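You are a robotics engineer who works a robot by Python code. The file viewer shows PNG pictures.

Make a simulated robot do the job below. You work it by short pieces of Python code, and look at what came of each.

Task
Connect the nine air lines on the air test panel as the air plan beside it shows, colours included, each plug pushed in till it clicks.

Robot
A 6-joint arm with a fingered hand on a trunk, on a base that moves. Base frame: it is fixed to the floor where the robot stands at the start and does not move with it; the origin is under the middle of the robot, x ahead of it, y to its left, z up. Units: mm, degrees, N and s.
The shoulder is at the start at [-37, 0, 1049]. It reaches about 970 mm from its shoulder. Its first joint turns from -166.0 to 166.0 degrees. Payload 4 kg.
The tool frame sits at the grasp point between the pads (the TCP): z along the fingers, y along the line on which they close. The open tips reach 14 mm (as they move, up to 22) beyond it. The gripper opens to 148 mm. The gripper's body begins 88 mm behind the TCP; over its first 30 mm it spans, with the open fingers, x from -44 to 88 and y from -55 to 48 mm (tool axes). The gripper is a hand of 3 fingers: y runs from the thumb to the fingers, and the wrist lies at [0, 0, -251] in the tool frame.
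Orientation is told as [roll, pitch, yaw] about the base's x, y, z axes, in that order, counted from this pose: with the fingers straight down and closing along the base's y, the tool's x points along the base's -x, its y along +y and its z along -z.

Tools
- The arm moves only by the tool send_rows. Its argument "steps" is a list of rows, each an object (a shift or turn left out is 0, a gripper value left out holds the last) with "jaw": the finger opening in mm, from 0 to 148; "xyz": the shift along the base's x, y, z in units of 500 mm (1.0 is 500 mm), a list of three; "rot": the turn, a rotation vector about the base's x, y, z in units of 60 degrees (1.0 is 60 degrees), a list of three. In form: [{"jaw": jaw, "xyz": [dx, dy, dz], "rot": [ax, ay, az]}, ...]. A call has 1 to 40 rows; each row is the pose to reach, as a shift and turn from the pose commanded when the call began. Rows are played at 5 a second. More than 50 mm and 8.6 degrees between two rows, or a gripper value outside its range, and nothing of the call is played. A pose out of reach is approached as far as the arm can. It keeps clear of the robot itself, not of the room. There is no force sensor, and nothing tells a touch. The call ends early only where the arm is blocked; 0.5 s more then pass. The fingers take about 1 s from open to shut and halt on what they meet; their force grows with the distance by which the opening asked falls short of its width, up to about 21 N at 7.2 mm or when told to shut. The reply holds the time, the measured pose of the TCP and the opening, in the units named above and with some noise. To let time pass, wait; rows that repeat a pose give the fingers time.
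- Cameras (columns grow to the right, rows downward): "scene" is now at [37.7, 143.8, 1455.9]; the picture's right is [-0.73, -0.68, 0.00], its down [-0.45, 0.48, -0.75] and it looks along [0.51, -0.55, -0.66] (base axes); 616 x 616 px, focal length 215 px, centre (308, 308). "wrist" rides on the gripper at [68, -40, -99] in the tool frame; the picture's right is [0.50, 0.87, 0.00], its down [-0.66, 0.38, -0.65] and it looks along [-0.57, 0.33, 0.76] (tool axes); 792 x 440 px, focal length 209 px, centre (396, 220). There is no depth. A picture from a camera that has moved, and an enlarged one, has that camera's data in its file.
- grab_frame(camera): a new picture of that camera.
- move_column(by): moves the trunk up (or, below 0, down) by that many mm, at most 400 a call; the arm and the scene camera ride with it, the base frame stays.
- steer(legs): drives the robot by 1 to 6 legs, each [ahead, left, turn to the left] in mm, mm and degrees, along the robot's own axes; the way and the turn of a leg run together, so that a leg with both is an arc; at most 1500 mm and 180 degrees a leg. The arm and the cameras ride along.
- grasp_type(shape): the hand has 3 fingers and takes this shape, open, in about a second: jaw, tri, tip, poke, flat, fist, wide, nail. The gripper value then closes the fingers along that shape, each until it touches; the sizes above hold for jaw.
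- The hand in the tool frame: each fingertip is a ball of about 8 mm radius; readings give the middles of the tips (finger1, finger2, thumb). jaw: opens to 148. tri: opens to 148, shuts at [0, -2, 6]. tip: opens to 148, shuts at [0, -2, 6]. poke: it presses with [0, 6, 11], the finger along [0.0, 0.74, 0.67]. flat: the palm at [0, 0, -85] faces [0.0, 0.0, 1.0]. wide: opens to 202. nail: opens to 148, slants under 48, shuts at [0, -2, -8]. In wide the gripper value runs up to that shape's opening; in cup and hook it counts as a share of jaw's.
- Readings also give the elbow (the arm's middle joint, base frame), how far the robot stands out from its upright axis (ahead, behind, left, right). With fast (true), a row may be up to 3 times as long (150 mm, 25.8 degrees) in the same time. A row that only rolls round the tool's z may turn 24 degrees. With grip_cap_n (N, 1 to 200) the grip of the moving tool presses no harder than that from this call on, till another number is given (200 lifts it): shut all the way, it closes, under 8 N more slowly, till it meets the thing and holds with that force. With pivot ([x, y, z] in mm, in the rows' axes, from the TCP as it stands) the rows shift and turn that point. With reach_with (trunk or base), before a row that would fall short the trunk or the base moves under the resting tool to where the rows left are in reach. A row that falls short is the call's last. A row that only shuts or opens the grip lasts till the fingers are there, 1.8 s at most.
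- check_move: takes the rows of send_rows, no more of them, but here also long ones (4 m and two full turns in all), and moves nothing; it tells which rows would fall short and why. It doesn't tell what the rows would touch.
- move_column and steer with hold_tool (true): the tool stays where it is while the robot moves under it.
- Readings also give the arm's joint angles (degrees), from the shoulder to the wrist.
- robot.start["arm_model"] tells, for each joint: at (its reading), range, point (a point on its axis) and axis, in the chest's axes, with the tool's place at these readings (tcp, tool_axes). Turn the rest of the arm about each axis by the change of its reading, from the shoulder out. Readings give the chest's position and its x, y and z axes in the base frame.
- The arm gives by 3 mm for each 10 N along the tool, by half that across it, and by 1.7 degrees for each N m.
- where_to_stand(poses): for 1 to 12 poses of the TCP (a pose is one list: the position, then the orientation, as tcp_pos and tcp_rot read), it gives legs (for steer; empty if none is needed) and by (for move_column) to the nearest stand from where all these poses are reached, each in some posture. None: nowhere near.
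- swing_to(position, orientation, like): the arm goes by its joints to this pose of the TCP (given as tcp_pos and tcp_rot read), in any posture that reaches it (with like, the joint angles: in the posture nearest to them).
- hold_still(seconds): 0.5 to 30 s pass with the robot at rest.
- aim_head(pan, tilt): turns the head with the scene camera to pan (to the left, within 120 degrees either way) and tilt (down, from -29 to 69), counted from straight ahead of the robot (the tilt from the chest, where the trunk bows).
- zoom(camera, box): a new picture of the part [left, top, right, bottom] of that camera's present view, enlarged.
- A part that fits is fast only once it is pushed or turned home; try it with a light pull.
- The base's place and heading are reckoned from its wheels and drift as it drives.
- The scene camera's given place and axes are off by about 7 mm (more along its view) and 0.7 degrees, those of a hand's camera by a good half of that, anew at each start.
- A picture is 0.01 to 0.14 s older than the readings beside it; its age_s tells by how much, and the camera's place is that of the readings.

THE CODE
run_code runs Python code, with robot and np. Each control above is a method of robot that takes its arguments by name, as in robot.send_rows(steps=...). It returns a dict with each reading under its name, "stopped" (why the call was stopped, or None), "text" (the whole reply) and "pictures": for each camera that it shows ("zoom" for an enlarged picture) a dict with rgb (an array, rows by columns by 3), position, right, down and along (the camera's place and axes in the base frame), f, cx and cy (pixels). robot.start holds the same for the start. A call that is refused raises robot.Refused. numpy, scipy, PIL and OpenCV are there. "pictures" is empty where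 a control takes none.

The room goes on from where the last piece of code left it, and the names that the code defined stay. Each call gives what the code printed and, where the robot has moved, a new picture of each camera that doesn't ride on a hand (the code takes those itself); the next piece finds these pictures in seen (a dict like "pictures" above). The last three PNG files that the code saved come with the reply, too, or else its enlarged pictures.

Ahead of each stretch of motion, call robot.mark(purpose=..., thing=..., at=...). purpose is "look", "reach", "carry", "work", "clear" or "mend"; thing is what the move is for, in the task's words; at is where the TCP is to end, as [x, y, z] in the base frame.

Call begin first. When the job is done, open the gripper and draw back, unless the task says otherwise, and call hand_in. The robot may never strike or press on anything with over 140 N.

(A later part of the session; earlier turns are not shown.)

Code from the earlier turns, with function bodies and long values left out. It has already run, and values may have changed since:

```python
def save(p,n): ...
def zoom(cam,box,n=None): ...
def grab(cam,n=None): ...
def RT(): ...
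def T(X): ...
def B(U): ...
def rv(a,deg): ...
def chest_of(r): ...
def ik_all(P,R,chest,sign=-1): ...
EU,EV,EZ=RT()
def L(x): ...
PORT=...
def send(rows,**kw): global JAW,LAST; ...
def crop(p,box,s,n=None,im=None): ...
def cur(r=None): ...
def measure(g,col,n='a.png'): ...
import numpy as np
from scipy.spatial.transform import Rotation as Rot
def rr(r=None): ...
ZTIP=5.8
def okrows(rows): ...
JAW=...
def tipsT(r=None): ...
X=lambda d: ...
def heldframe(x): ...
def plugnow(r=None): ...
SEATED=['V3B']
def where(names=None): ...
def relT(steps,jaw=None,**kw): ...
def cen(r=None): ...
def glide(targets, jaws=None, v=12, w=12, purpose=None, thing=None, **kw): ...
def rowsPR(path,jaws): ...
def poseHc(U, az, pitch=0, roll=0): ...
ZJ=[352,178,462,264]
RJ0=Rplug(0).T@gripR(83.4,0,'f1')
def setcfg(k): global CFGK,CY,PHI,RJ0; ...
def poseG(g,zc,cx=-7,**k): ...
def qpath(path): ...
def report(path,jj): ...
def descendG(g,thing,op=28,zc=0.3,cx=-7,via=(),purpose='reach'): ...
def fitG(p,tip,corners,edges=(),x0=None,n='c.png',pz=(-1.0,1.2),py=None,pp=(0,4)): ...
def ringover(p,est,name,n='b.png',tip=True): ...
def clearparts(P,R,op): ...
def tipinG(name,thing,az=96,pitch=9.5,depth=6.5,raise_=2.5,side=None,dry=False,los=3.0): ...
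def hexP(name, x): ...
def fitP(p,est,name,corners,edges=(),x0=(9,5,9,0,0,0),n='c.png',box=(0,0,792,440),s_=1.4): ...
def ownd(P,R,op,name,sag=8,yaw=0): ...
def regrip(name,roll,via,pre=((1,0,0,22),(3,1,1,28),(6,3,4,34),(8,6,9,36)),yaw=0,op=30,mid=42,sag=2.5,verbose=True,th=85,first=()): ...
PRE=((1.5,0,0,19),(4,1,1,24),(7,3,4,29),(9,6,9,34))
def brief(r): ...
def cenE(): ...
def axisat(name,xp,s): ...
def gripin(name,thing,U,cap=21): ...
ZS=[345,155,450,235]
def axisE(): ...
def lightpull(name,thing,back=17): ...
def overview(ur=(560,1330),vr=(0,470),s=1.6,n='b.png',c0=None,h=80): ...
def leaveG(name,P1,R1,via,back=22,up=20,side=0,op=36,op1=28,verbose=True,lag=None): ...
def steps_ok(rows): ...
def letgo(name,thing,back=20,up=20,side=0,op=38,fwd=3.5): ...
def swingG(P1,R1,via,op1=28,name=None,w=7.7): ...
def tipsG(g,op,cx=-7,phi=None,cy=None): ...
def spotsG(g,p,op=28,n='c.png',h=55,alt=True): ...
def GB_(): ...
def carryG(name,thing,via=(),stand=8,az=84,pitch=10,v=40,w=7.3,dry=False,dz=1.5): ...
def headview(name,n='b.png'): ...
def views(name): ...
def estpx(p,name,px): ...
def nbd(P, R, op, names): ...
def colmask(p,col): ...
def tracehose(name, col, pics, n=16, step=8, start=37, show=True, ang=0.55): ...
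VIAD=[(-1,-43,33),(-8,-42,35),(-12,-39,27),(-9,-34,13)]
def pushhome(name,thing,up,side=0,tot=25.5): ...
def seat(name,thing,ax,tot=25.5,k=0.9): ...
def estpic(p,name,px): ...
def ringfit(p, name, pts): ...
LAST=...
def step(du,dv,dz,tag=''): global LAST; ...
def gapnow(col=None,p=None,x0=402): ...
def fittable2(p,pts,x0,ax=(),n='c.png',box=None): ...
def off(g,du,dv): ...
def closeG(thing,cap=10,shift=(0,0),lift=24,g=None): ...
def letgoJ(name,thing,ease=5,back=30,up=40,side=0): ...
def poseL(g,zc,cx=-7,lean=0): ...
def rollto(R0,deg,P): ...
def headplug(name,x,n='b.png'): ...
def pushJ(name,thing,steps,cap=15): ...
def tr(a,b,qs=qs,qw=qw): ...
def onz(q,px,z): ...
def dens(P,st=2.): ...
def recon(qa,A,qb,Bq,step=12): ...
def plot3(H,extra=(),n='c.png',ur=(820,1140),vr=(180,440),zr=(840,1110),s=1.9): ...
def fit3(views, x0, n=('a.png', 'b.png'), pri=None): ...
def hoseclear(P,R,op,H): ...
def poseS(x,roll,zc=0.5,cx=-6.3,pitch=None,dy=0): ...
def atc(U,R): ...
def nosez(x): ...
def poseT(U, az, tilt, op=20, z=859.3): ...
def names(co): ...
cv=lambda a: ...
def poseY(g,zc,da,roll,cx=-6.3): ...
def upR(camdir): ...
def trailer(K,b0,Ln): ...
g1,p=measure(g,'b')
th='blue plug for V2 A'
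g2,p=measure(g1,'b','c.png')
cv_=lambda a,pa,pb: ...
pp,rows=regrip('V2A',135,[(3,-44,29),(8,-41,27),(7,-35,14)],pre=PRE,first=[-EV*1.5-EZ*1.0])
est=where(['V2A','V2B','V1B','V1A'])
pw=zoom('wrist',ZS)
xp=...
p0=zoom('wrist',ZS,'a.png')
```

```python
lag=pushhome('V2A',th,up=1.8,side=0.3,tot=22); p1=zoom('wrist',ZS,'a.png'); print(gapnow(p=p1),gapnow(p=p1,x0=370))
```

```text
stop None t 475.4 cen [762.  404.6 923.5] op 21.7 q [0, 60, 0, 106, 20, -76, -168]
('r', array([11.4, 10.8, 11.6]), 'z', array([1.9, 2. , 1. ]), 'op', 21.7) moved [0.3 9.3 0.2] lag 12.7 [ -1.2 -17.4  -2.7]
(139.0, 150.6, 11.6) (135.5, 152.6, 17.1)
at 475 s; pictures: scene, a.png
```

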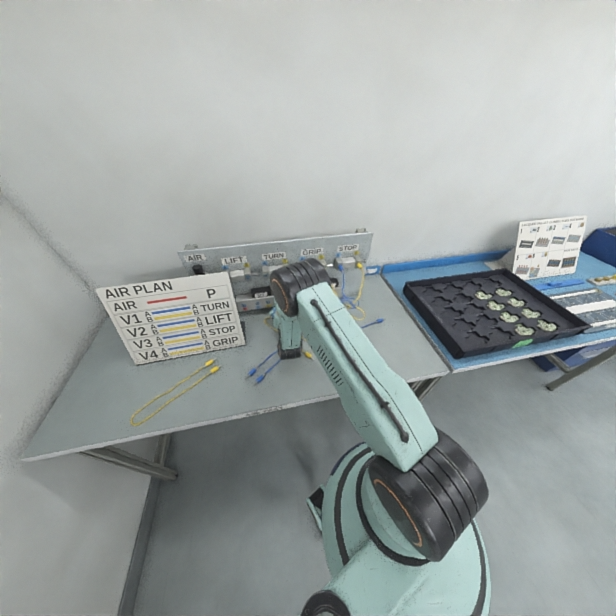

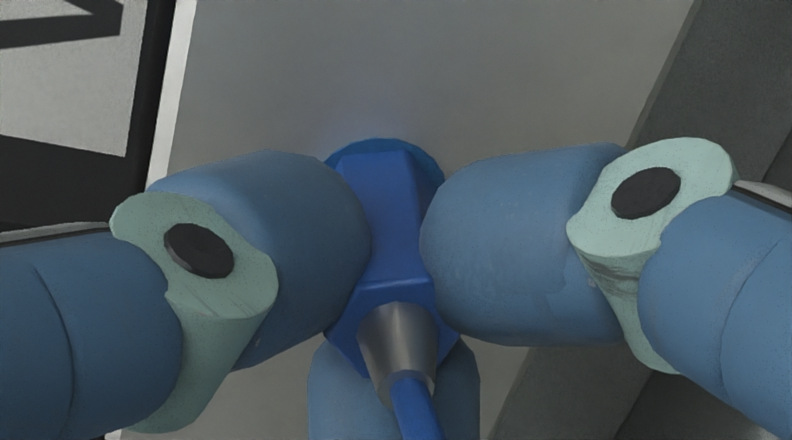

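```python
relT([(0,-5,0),(0,-10,0),(0,-11,0)],0); print(rr(),gapnow(x0=385))
letgo('V2A',th,fwd=0); SEATED.append('V2A'); print(rr()); p2=zoom('wrist',[300,110,500,290],'a.png'); grab('wrist','b.png')
```

```text
stop None t 476.2 cen [761.8 405.1 923.4] op 21.9 q [0, 60, 0, 107, 20, -77, -168]
('r', array([11.4, 10.8, 11.6]), 'z', array([1.9, 2. , 3.3]), 'op', 21.9) (131.2, 146.2, 15.0)
stop None t 477.8 cen [763.2 386.6 944.9] op 36.7 q [-1, 56, 0, 112, 21, -78, -168]
('r', array([26.4, 26.2, 26.3]), 'z', array([5.8, 5.9, 5.4]), 'op', 36.7)
at 478 s; pictures: scene, a.png, b.png
```

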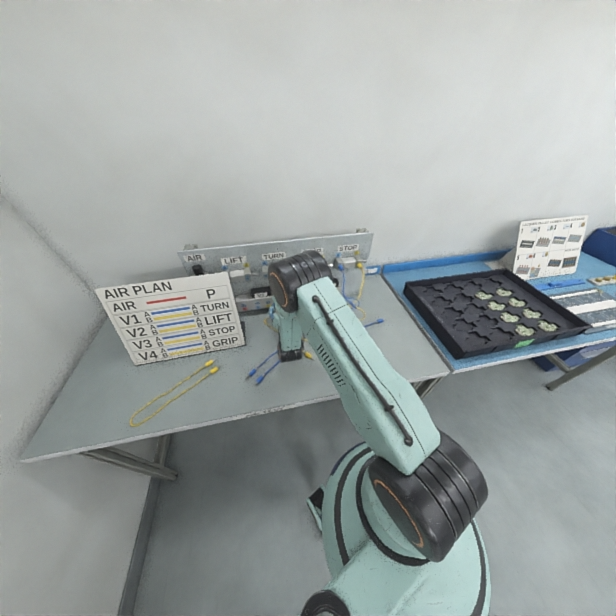

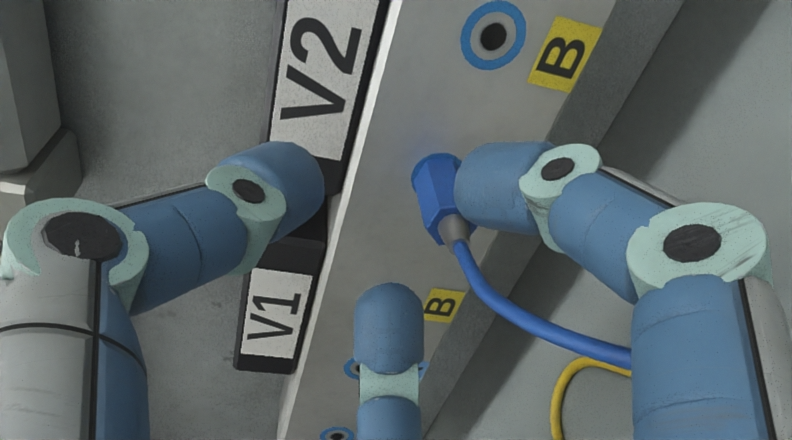

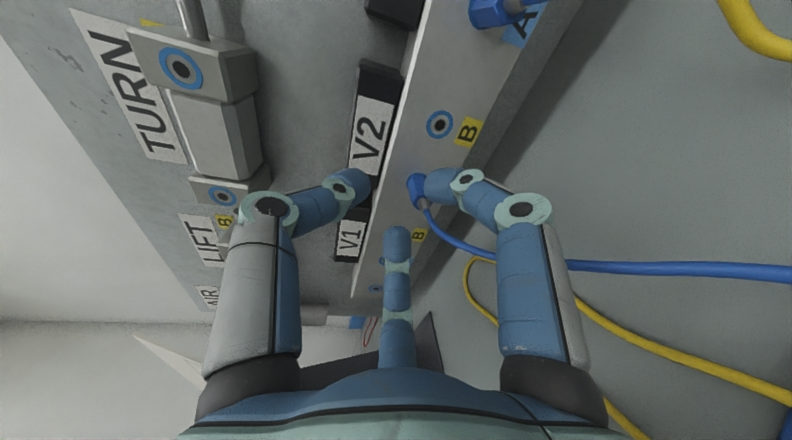

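```python
setcfg('D'); g=np.array([878,212,-35.]); th='yellow plug for V2 B'
Pg,Rg=poseG(g,48,-6.3); ch=chest_of(LAST); print(ik_all(Pg,Rg,ch,1).round(0))
def rollpath(P0,R0,P1,deg,via=(),w=22.5):
    # rows that only roll about the (upright) tool's axis while the TCP travels
    K=dens([P0]+list(via)+[P1],1); n=int(np.ceil(max(abs(deg)/w,len(K)/42)+1.0)); sp=np.ones(n); sp[0]=0.6; sp[-1]=0.4; s=np.cumsum(sp)/sp.sum()
    return [(K[int(round(a*(len(K)-1)))],rv(R0[:,2],deg*a)@R0) for a in s]
Rm=rv(Rg[:,2],-205)@Rg; Pm=atc((812,275,968),Rm)[0]; print(ik_all(Pm,Rm,ch,1).round(0))
path,rows=swingG(Pm,Rm,[(765,368,968),(778,325,985)],op1=30,name='V2A')
p2_=rollpath(Pm,Rm,Pg,205,via=[B((850,235,945))])
print(qpath(path+p2_)[-len(p2_):].round(0)); rows=rowsPR(path+p2_,[r_['jaw'] for r_ in rows]+[30]*len(p2_)); print(len(rows),okrows(rows))
```

```text
[ 15.  33. 109.   2.  33. 105.]
[  9.  34.  92.   1.  49. -93.]
....+++......
rows 17 True q1 [  9.  34.  92.   1.  49. -93.] {'panel': 29.3, 'cam': 124.4, 'seated': 9.2, 'table': 51.3} cam z 980.0
own 4.0
[[ 10.  34.  93.   1.  48. -81.]
 [ 10.  33.  96.   1.  46. -61.]
 [ 11.  32.  98.   1.  45. -42.]
 [ 12.  32. 100.   1.  43. -22.]
 [ 12.  32. 101.   2.  42.  -2.]
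 [ 13.  32. 103.   2.  40.  18.]
 [ 13.  32. 105.   2.  39.  38.]
 [ 14.  32. 106.   2.  37.  58.]
 [ 14.  32. 107.   2.  35.  77.]
 [ 15.  33. 109.   2.  34.  97.]
 [ 15.  33. 109.   2.  33. 105.]]
28 True
at 478 s; pictures: scene
```

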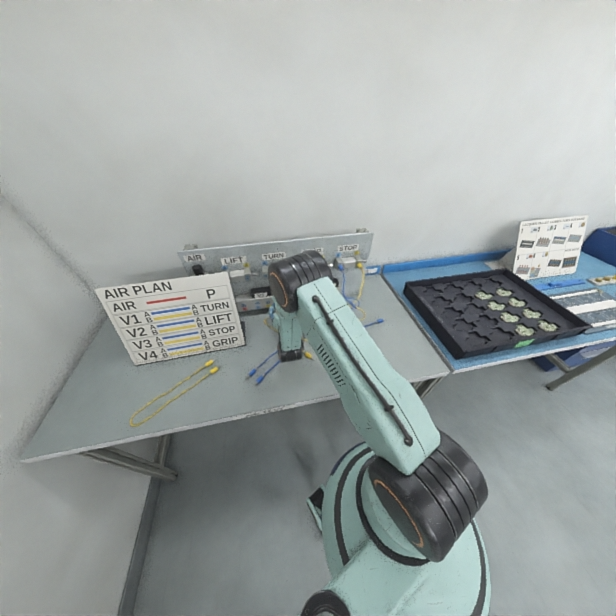

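```python
robot.mark(purpose='reach',thing=th,at=L(Pg-EZ*47))
try: send(rows)
except robot.Refused as e:
    print('refused',e); send(rows[:len(path)]); send(rowsPR(p2_,30))
print(rr()); g1,p=measure(g,'y'); spotsG(g1,p,27); overview((560,1330),(0,470),1.4,'b.png',h=95)
```

```text
refused row 18 steps farther than a row can; nothing moved
stop None t 481.8 cen [811.6 274.5 968.1] op 29.9 q [9, 34, 0, 92, 1, 48, -93]
Traceback (most recent call last):
  File "code349", line 4, in <module>
    print('refused',e); send(rows[:len(path)]); send(rowsPR(p2_,30))
                                                ~~~~^^^^^^^^^^^^^^^^
  File "code21", line 56, in send
    r=robot.send_rows(steps=rows,**kw); LAST=r; JAW=rows[-1].get('jaw',JAW); brief(r)
Refused: row 1 steps farther than a row can; nothing moved
at 482 s; pictures: scene
```

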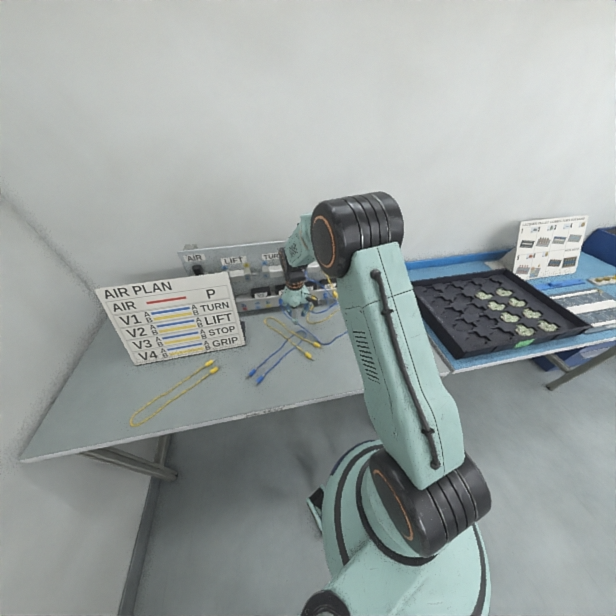

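```python
def rollgo(Pg,Rg,deg,via=(),jaw=30,w=18,v=45):
    # roll by about deg round the tool's z and tilt to Rg while the TCP travels
    P0,R0=cur(); K=dens([P0]+[B(x) for x in via]+[Pg],1); n=int(np.ceil(max(abs(deg)/w,len(K)/v)+1.4)); sp=np.ones(n); sp[0]=0.5; sp[-2]=0.75; sp[-1]=0.3; s=np.cumsum(sp)/sp.sum()
    e=Rot.from_matrix(Rg@(R0@rv([0,0,1],deg)).T).as_rotvec()
    path=[(K[int(round(a*(len(K)-1)))],Rot.from_rotvec(e*a).as_matrix()@R0@rv([0,0,1],deg*a)) for a in s]
    js=np.interp(s,[0,0.6,1],[JAW,jaw,jaw]); report(path,js); return path,rowsPR(path,js)
path,rows=rollgo(Pg,Rg,205,via=[(850,235,945)])
send(rows,fast=True); print(rr()); g1,p=measure(g,'y'); spotsG(g1,p,27); overview((560,1330),(0,470),1.4,'b.png',h=95)
```

```text
13 rows {'panel': 99.3, 'cam': 124.4, 'seated': 90.7, 'table': 47.2} q [ 10.  32.  94.   1.  33. -84.] [ 15.  34. 109.   2.  48. 105.] end [ 15.  33. 109.   2.  33. 105.]
stop None t 484.9 cen [869.8 212.9 905.7] op 29.9 q [15, 33, 0, 109, 2, 33, 105]
('r', array([23.2, 22.9, 23.4]), 'z', array([6.5, 5.7, 6.6]), 'op', 29.9)
plug [877.3 209.6 -39.4 857.5] 0.09
at 485 s; pictures: scene, a.png, c.png, b.png
```

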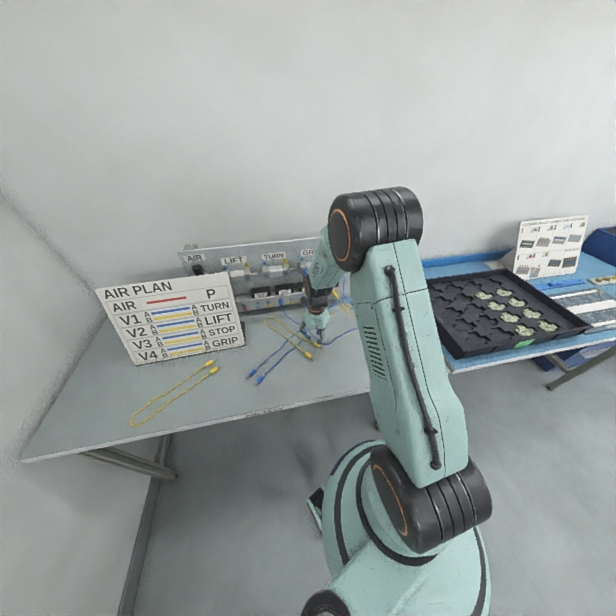

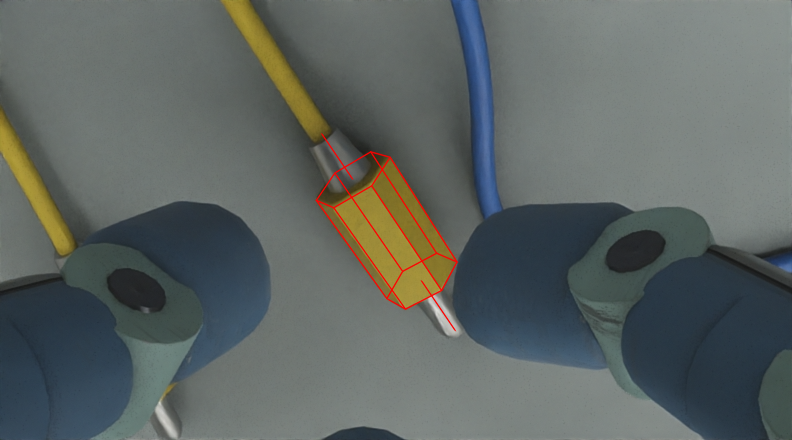

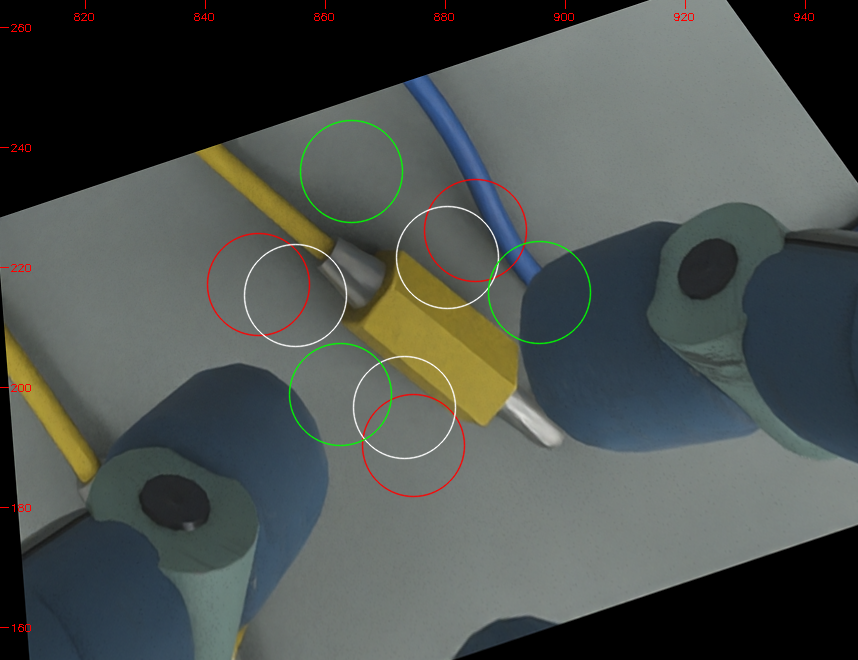

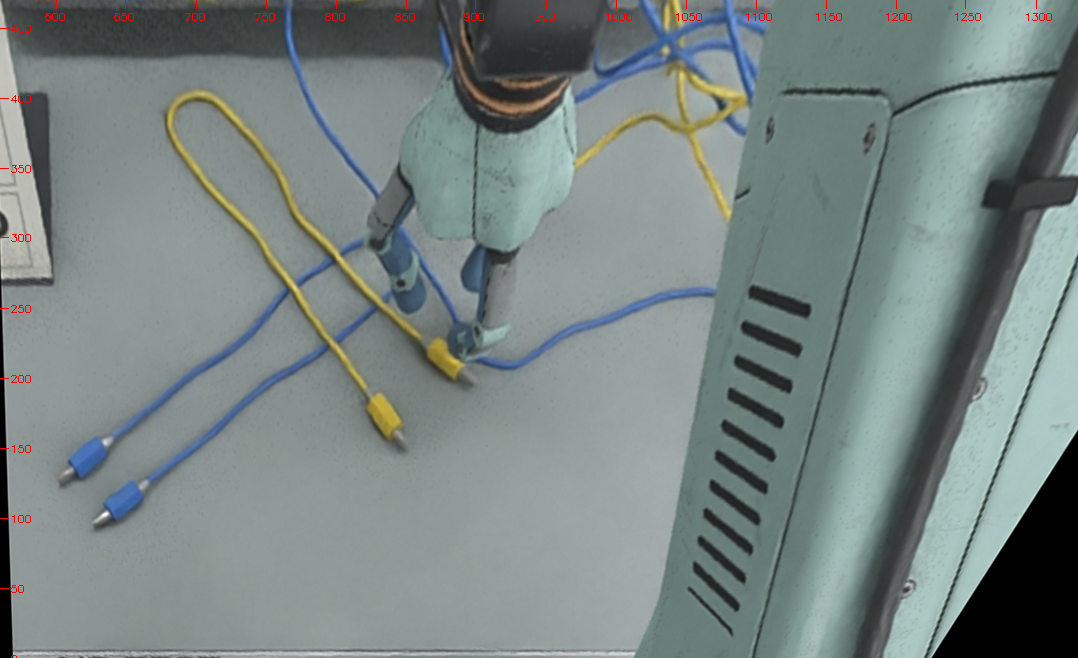

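```python
def slidein(g,thing,back=13,op=27,zc=0.9,cx=-6.3):
    T_=[poseG(g,20,cx-back*0.8),poseG(g,zc+1.8,cx-back),poseG(g,zc+0.8,cx-back*0.3),poseG(g,zc,cx)]
    path,jj=glide(T_[:2],[op,op],v=17,w=7.5,dry=True); path+=T_[2:]; jj=list(jj)+[op,op]; report(path,jj)
    robot.mark(purpose='reach',thing=thing,at=L(T_[-1][0])); send(rowsPR(path,jj)); print(rr(),tipsT()[:,2].round(1))
slidein(g1,th); g2,p=measure(g1,'y'); P,R=poseG(g2,0.9,-6.3); print('off',(T(P)-T(cur()[0])).round(1))
```

```text
7 rows {'panel': 155.2, 'cam': 112.5, 'seated': 99.0, 'table': 0.1} q [ 14.  34. 107.   2.  28. 107.] [ 15.  39. 109.   3.  33. 111.] end [ 15.  39. 109.   3.  28. 109.]
stop None t 486.8 cen [870.  208.4 860.7] op 27.3 q [15, 38, 0, 109, 3, 28, 109]
('r', array([21.9, 21.6, 22.4]), 'z', array([6. , 5.8, 5.5]), 'op', 27.3) [859.7 859.9 860.3]
plug [876.8 208.  -39.7 857.5] 0.14
off [-0.2  0.2 -1.1]
at 487 s; pictures: scene, a.png
```

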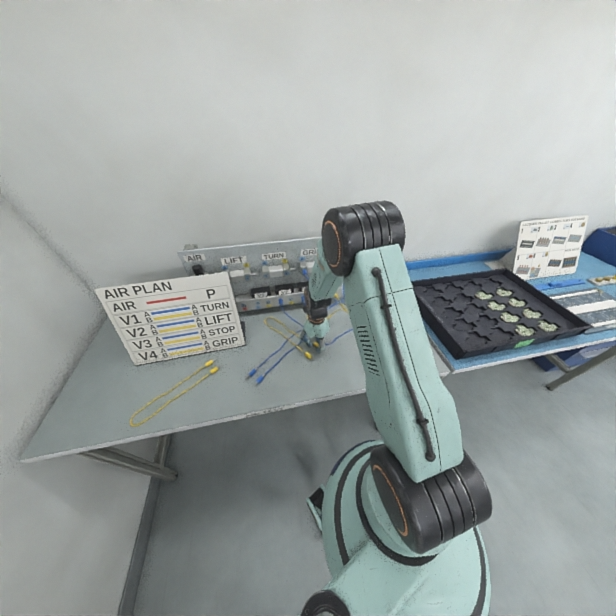

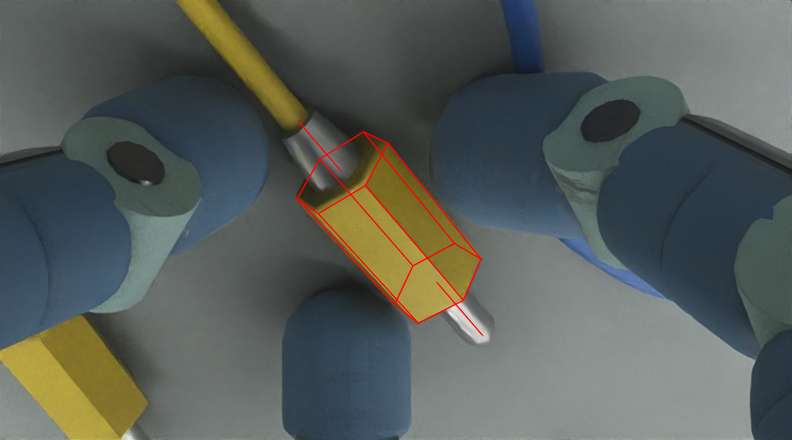

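```python
def closeZ(thing,g,cap=10,lift=24,zt=858.7):
    # centre on the plug as last measured, tips just on the table, shut, lift slowly
    P,R=poseG(g,0.9,-6.3); d=P-cur()[0]; d[2]=zt-tipsT()[:,2].mean(); d[:2]*=np.linalg.norm(d[:2])>0.9
    if abs(d[2])<0.45: d[2]=0
    print('shift',(RT()@d).round(1))
    send(([dict(jaw=JAW,xyz=X(d))] if np.linalg.norm(d)>0.3 else [])+[dict(jaw=3,xyz=X(d))]*2,grip_cap_n=cap); print(rr(),tipsT()[:,2].round(1))
    robot.mark(purpose='carry',thing=thing,at=L(cur()[0]+EZ*lift))
    relT([(0,0,z) for z in (1,2.3,4.5,9,17,lift)],3); print(rr(),[np.round(RJ0@(np.array(t)-[0,0,ZTIP]),1) for t in LAST['fingertips']])
    p2=zoom('wrist',ZJ); crop(p2,(280,0,620,320) if CFGK=='D' else (120,0,460,320),3,'a.png'); return p2
p2=closeZ(th,g2)
```

```text
shift [ 0.   0.  -1.2]
stop None t 488.0 cen [870.5 210.7 860.3] op 12.4 q [15, 38, 0, 109, 3, 28, 109]
('r', array([17.8,  8.8, 11.7]), 'z', array([6.6, 3.3, 6. ]), 'op', 12.4) [858.7 862.  859.3]
stop None t 489.6 cen [870.2 209.  884.5] op 9.2 q [15, 35, 0, 110, 3, 30, 109]
('r', array([15.5,  8.6,  9.5]), 'z', array([6.4, 3.8, 4.7]), 'op', 9.2) [array([ 2.9, 15.2, -0.6]), array([ 4.8, -7.2,  2. ]), array([-9. , -3.2,  1.1])]
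at 490 s; pictures: scene, a.png
```

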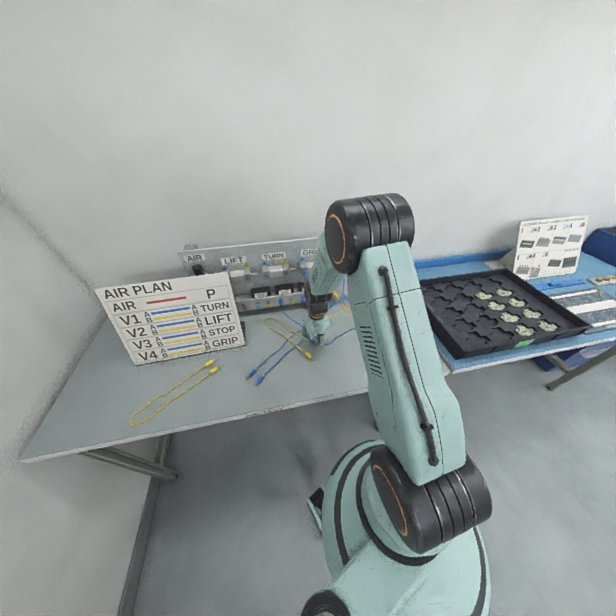

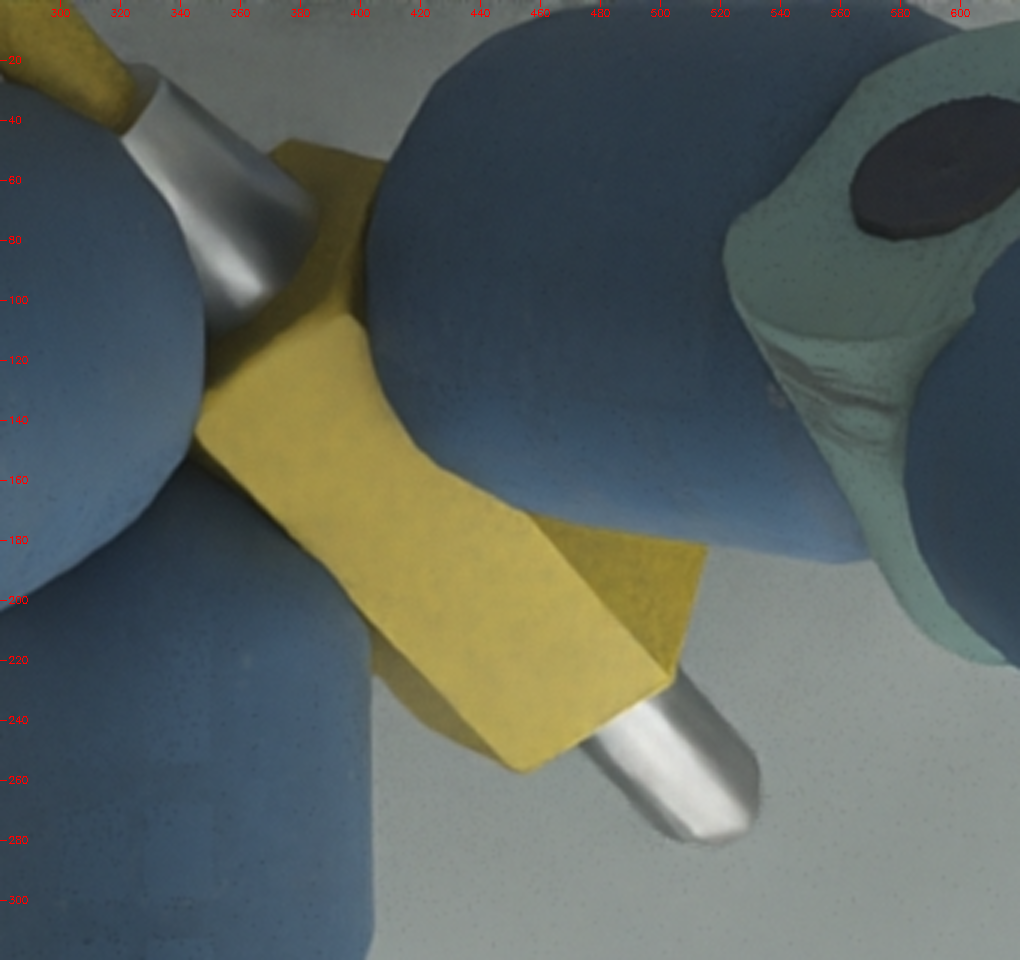

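```python
x=fitG(p2,(523,270),[(377,46),(408,53),(394,103),(344,143),(454,258),(505,227),(421,241)],pz=(-1.8,1.2),py=(4,1.5),pp=(0,4)); HT,HR=heldframe(x); print(plugnow())
via=[poseHc((878,215,905),0,4),poseHc((852,255,932),45,8),poseHc((818,325,935),77,9)]
p3=carryG('V2B',th,via=via,az=86,pitch=9,stand=9); crop(p3,(280,0,660,340),2.7,'a.png'); overview((560,1330),(0,470),1.4,'b.png',h=95)
```

```text
in hand [ 9.2  4.9 -3.3  0.9 -1.7 -6.8] tip [37.2  5.3 -4.1] cost 21.1
(array([902.3, 189.6, 879.5]), np.float64(-38.3), np.float64(-1.9))
20 rows {'panel': 14.9, 'cam': 112.5, 'seated': 14.8, 'table': 27.6} q [  9.  31.  79. -14.  31.  -6.] [ 14.  46. 109.   2.  40. 107.] end [10. 46. 79. -3. 40. -6.]
tip v max 413.0
stop None t 494.1 cen [808.6 377.4 923.2] op 9.8 q [10, 46, 0, 79, -2, 40, -6]
('r', array([14.9,  8.6,  9.5]), 'z', array([6. , 3.8, 4.7]), 'op', 9.8)
V2B [-0.7 -0.   1.2] 0.82 0.58
V1B [ 0.3 -0.   1.3] 0.87 0.69
V1A [ 0.8 -0.   1.4] 0.87 0.68
fix (table axes) [ 0.5 -1.1 -0.2] [-0.   0.   0.1] cost 0.2
(array([807.9, 413.9, 925.9]), np.float64(85.9), np.float64(9.4))
at 494 s; pictures: scene, c.png, a.png, b.png
```

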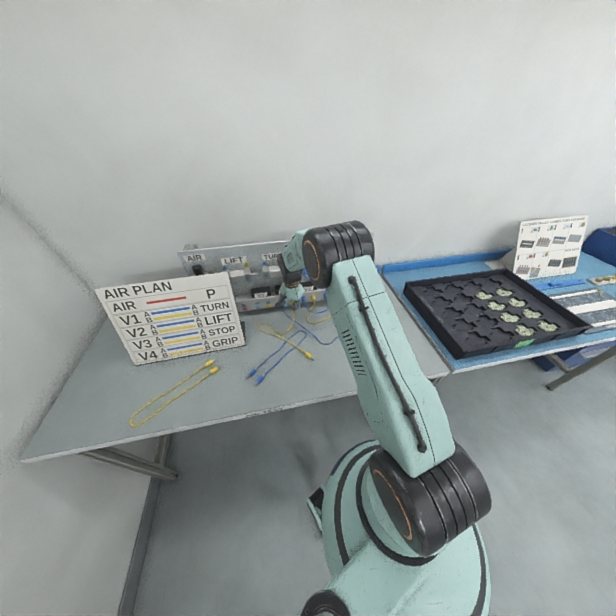

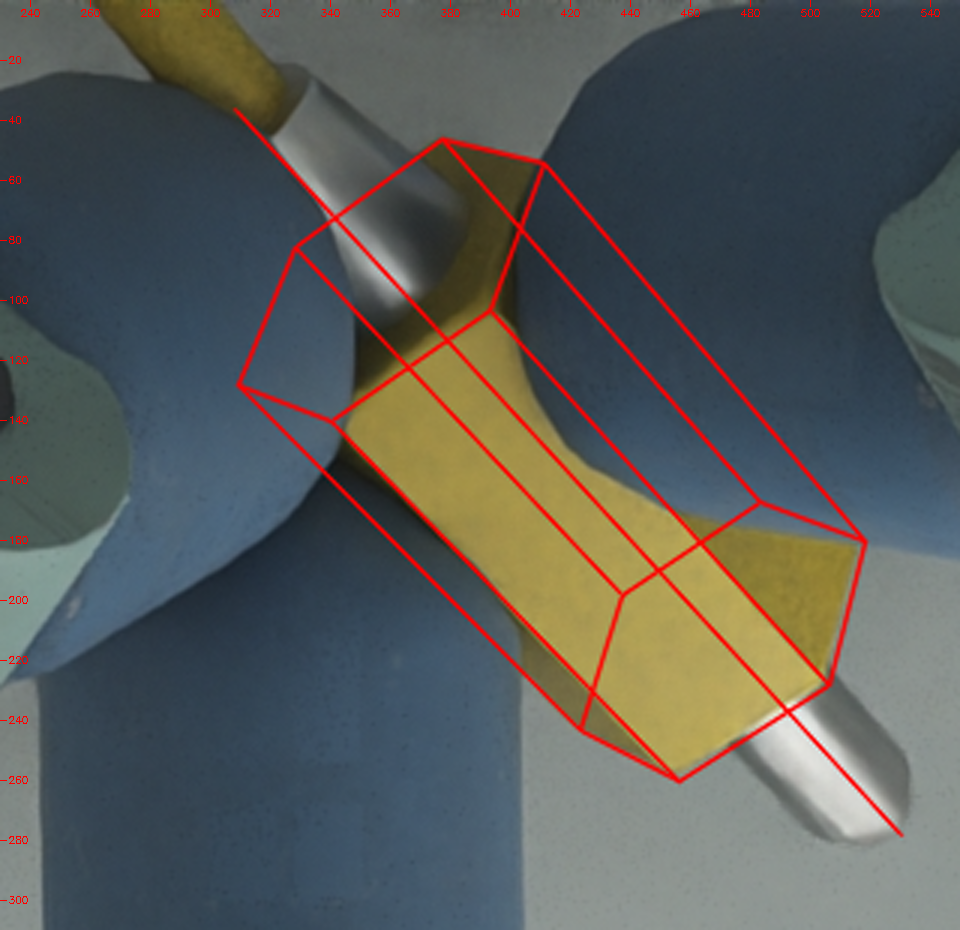

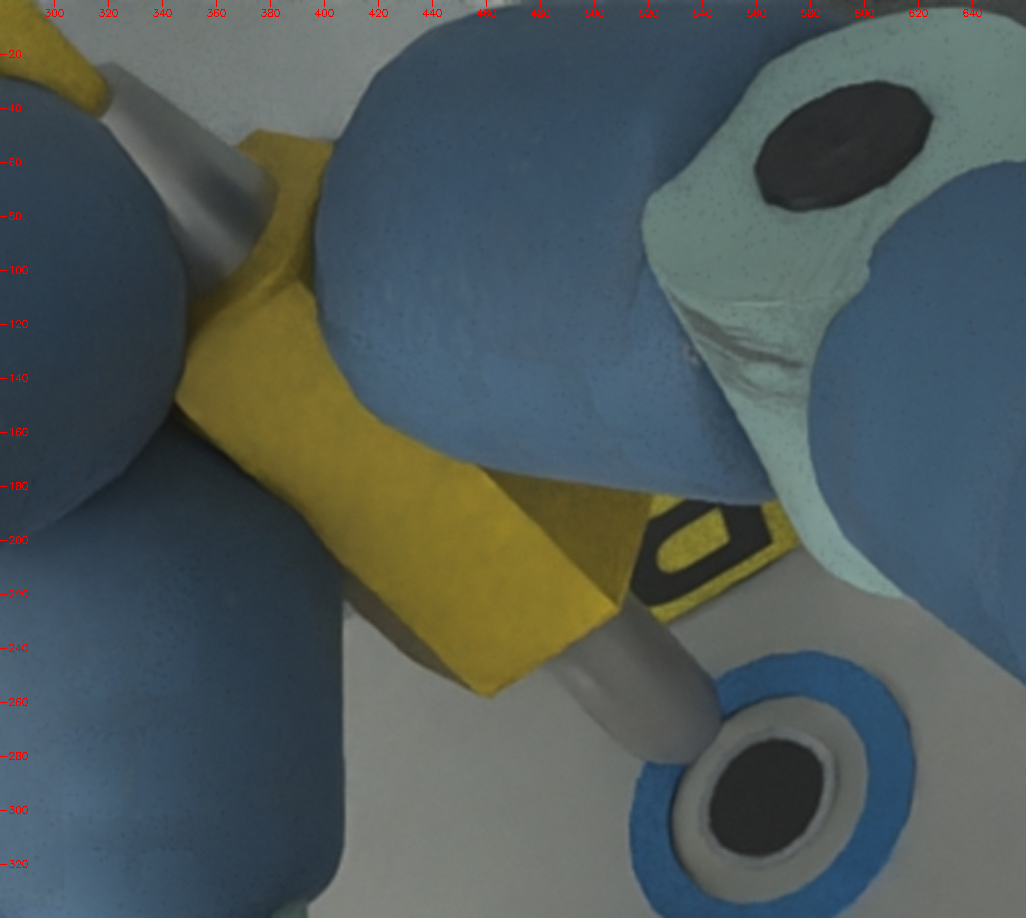

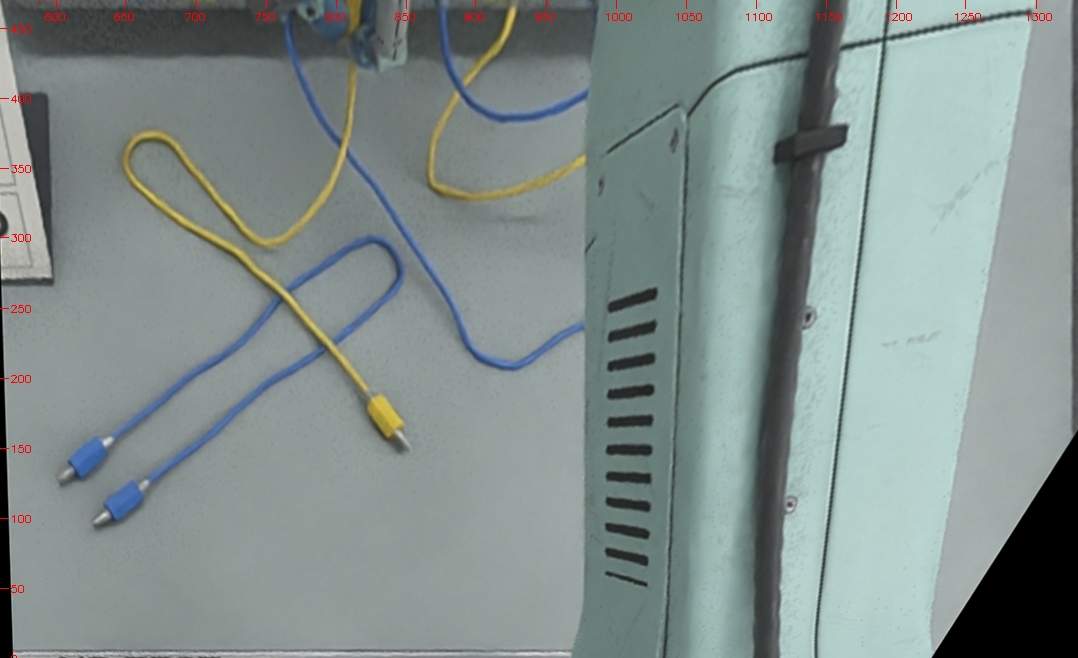

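```python
x=fitG(p3,(536,272),[(375,47),(404,52),(391,104),(344,149),(461,258),(510,225),(432,243)],pz=(-1.8,1.2),py=(4,1.5),pp=(0,4)); HT,HR=heldframe(x); print(plugnow())
tipinG('V2B',th,az=86.5,pitch=8,depth=8,raise_=3.5); pw=zoom('wrist',[350,180,460,255]); crop(pw,(300,0,660,360),2.7,'a.png')
```

```text
in hand [ 9.1  5.4 -2.6  4.2 -0.7 -6.5] tip [37.   7.4 -3. ] cost 35.5
(array([805.8, 413.8, 927. ]), np.float64(89.3), np.float64(10.4))
sight [ 0.3  0.7 -0.6] (np.float64(4.9), np.float64(-2.4), np.float64(-2.4)) from [-1.2 -8.2  0.9]
stop None t 495.9 cen [809.2 389.8 928. ] op 9.3 q [10, 49, 0, 71, -1, 47, -5]
('r', array([14.6,  8.2,  9.5]), 'z', array([6.1, 3.3, 4.7]), 'op', 9.3) (array([806.8, 427.6, 929.7]), np.float64(86.5), np.float64(7.8))
at 496 s; pictures: scene, c.png, a.png
```

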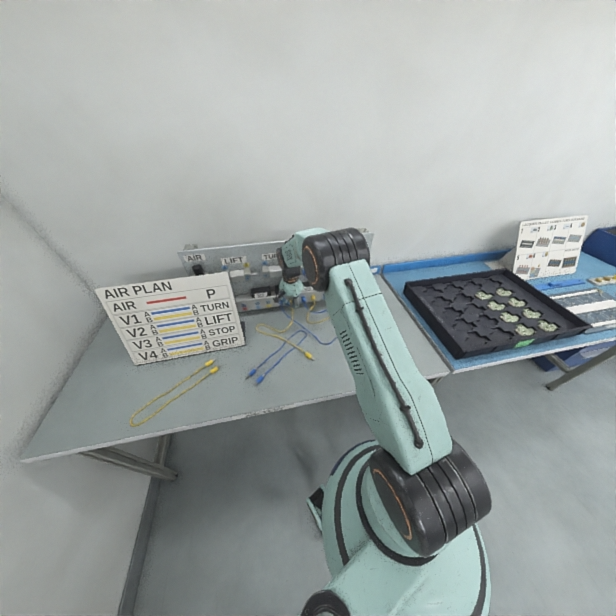

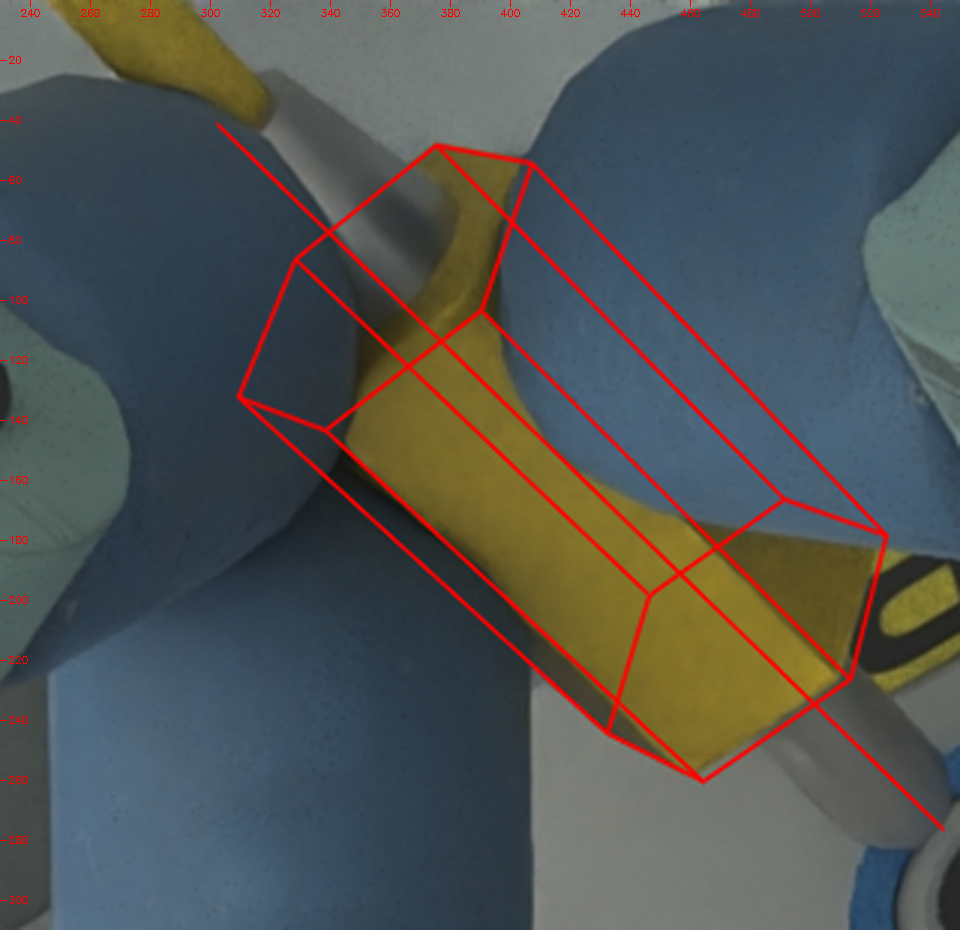

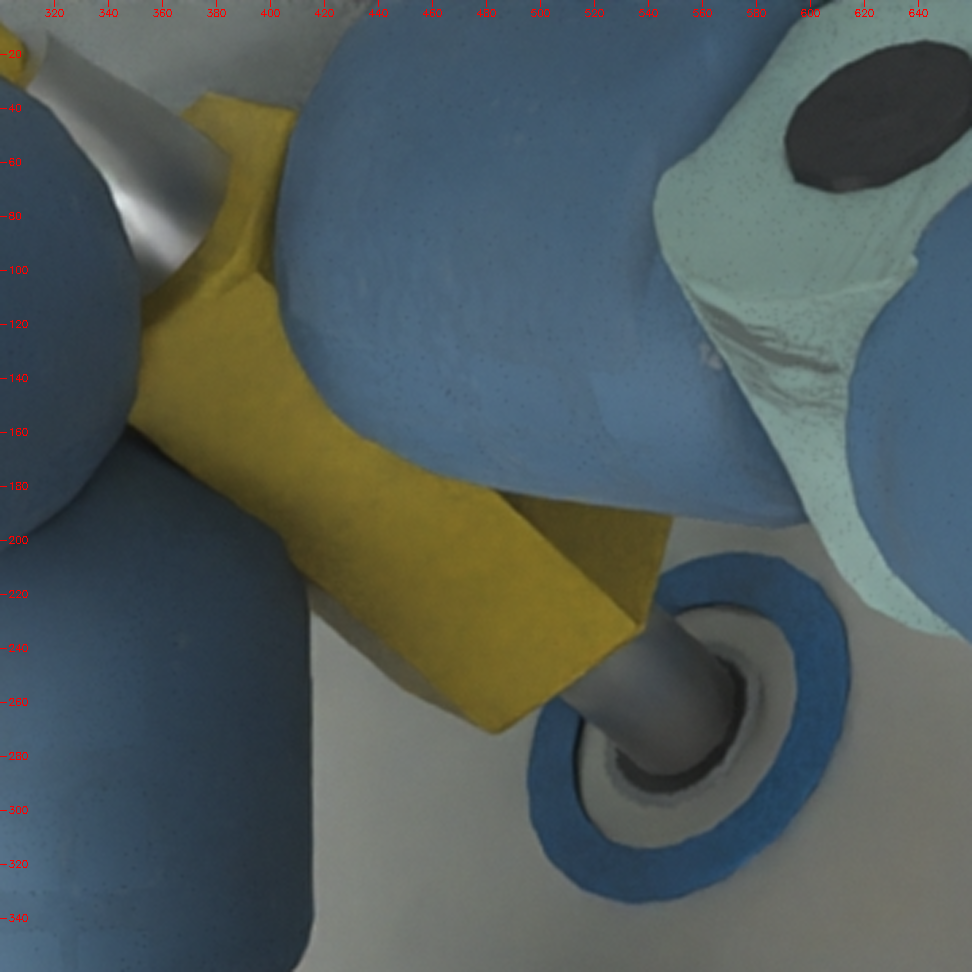

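```python
est=estpx(pw,'V2B',(555,268))
xp=fitP(pw,est,'V2B',[(377,34),(410,40),(395,101),(484,272),(538,233),(449,255)],x0=(10,-3,4,0,0,0),box=(300,0,660,360),s_=2.4); print(clearparts(*cur(),8.2))
```

```text
fix (table axes) [ 1.1 -1.  -0.4] [-0.  0. -0.] cost 0.3
gap,yaw,pitch,roll,du,dz [11.3 -2.1  6.3 -6.3 -0.1 -0. ] depth 4.2 cost 3.6 sd [0.3 0.4 0.8]
(np.float64(8.6), np.float64(1.0), np.float64(1.0))
at 496 s; pictures: c.png
```

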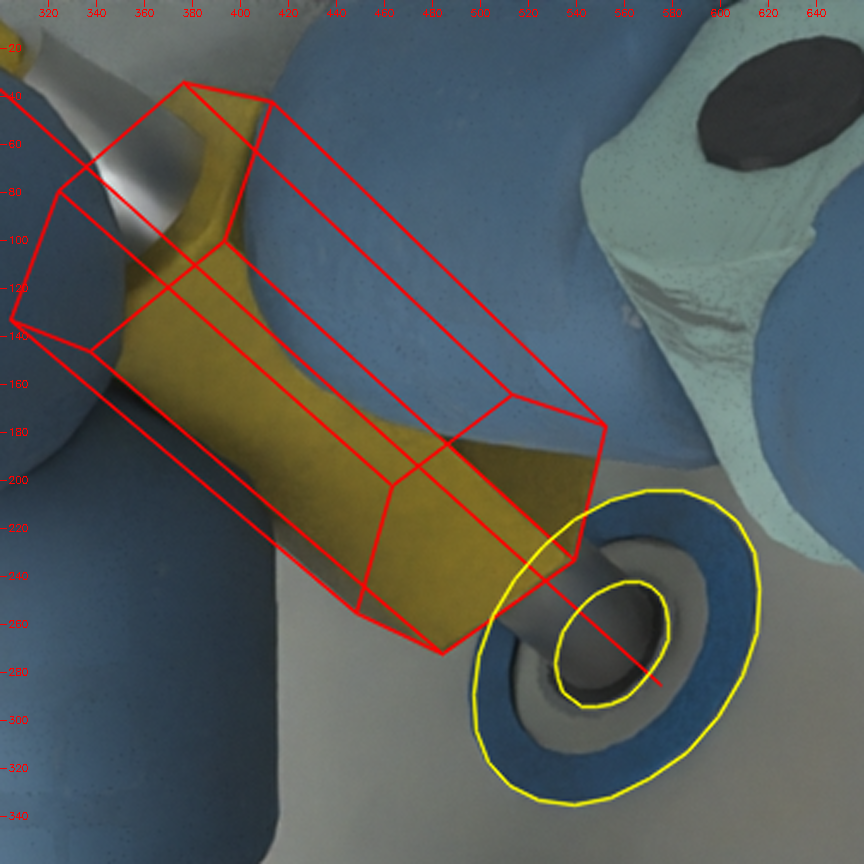

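```python
c0=cen(); robot.mark(purpose='work',thing=th,at=L(cur()[0]+EV*3+EZ*3))
relT([(0.2,0.5,1.4),(0.4,1.8,2.7),(0.5,3.5,3.0)],3); print(rr(),(cen()-c0).round(1))
pw=zoom('wrist',[350,180,460,255]); crop(pw,(300,0,660,360),2.7,'a.png')
pp,rows=regrip('V2B',-22,VIAD,pre=PRE,mid=38,first=[-EV*1.5-EZ*1.0])
for xx,r_ in zip(pp,rows): print(nbd(xx[0],xx[1],r_['jaw'],['V2A','V3A']))
```

```text
stop None t 496.8 cen [809.6 393.5 930.2] op 9.3 q [10, 49, 0, 70, -1, 47, -5]
('r', array([14.6,  7.8,  9.5]), 'z', array([6.1, 3.2, 4.7]), 'op', 9.3) [0.4 3.7 2.2]
....++++.....
rows 18 q1 [  5.  59. 111.  16. -80.  37.] {'panel': -2.4, 'cam': 96.6, 'seated': 6.5, 'table': 22.6}
[  3. -30.   3.] 3 -0.2 [-7. -4. -6.] [10. 15.  0.]
[  3. -30.   3.] 19 -4.3 [-0.  1. -3.] [15. 22. -1.]
[  3. -31.   4.] 24 -2.4 [ 3.  3. -1.] [17. 24.  0.]
[  3. -33.   7.] 29 1.2 [6. 7. 2.] [19. 27.  2.]
[  3. -36.  12.] 34 5.7 [12. 12.  8.] [22. 30.  6.]
[  3. -37.  16.] 34 10.7 [15. 16. 10.] [25. 31.  8.]
[  2. -39.  21.] 35 16.1 [21. 21. 12.] [30. 34. 11.]
[  1. -40.  26.] 35 19.2 [26. 25. 13.] [36. 37. 12.]
[ -1. -40.  29.] 36 21.7 [31. 27. 14.] [41. 38. 13.]
[ -4. -40.  30.] 37 22.7 [35. 27. 14.] [45. 38. 14.]
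[-10. -38.  31.] 37 22.6 [40. 26. 14.] [51. 36. 15.]
[-12. -36.  25.] 38 20.7 [38. 19. 12.] [50. 30. 13.]
[-12. -33.  20.] 38 17.5 [34. 13. 11.] [47. 25. 12.]
[-11. -30.  14.] 38 14.8 [29.  8.  9.] [43. 21. 12.]
[ -8. -29.   9.] 38 14.1 [24.  6.  8.] [39. 19. 14.]
[ -5. -28.   4.] 37 15.4 [18.  6.  8.] [33. 18. 15.]
[ -2. -29.  -1.] 33 18.1 [11.  7.  7.] [26. 18. 12.]
[ -0. -29.  -2.] 30 19.5 [8. 7. 6.] [22. 18. 11.]
17.0
12.0
11.0
12.0
14.0
18.0
23.0
28.0
31.0
31.0
23.0
13.0
6.0
-1.0
-1.0
-0.0
-10.0
-13.0
at 497 s; pictures: scene, a.png
```

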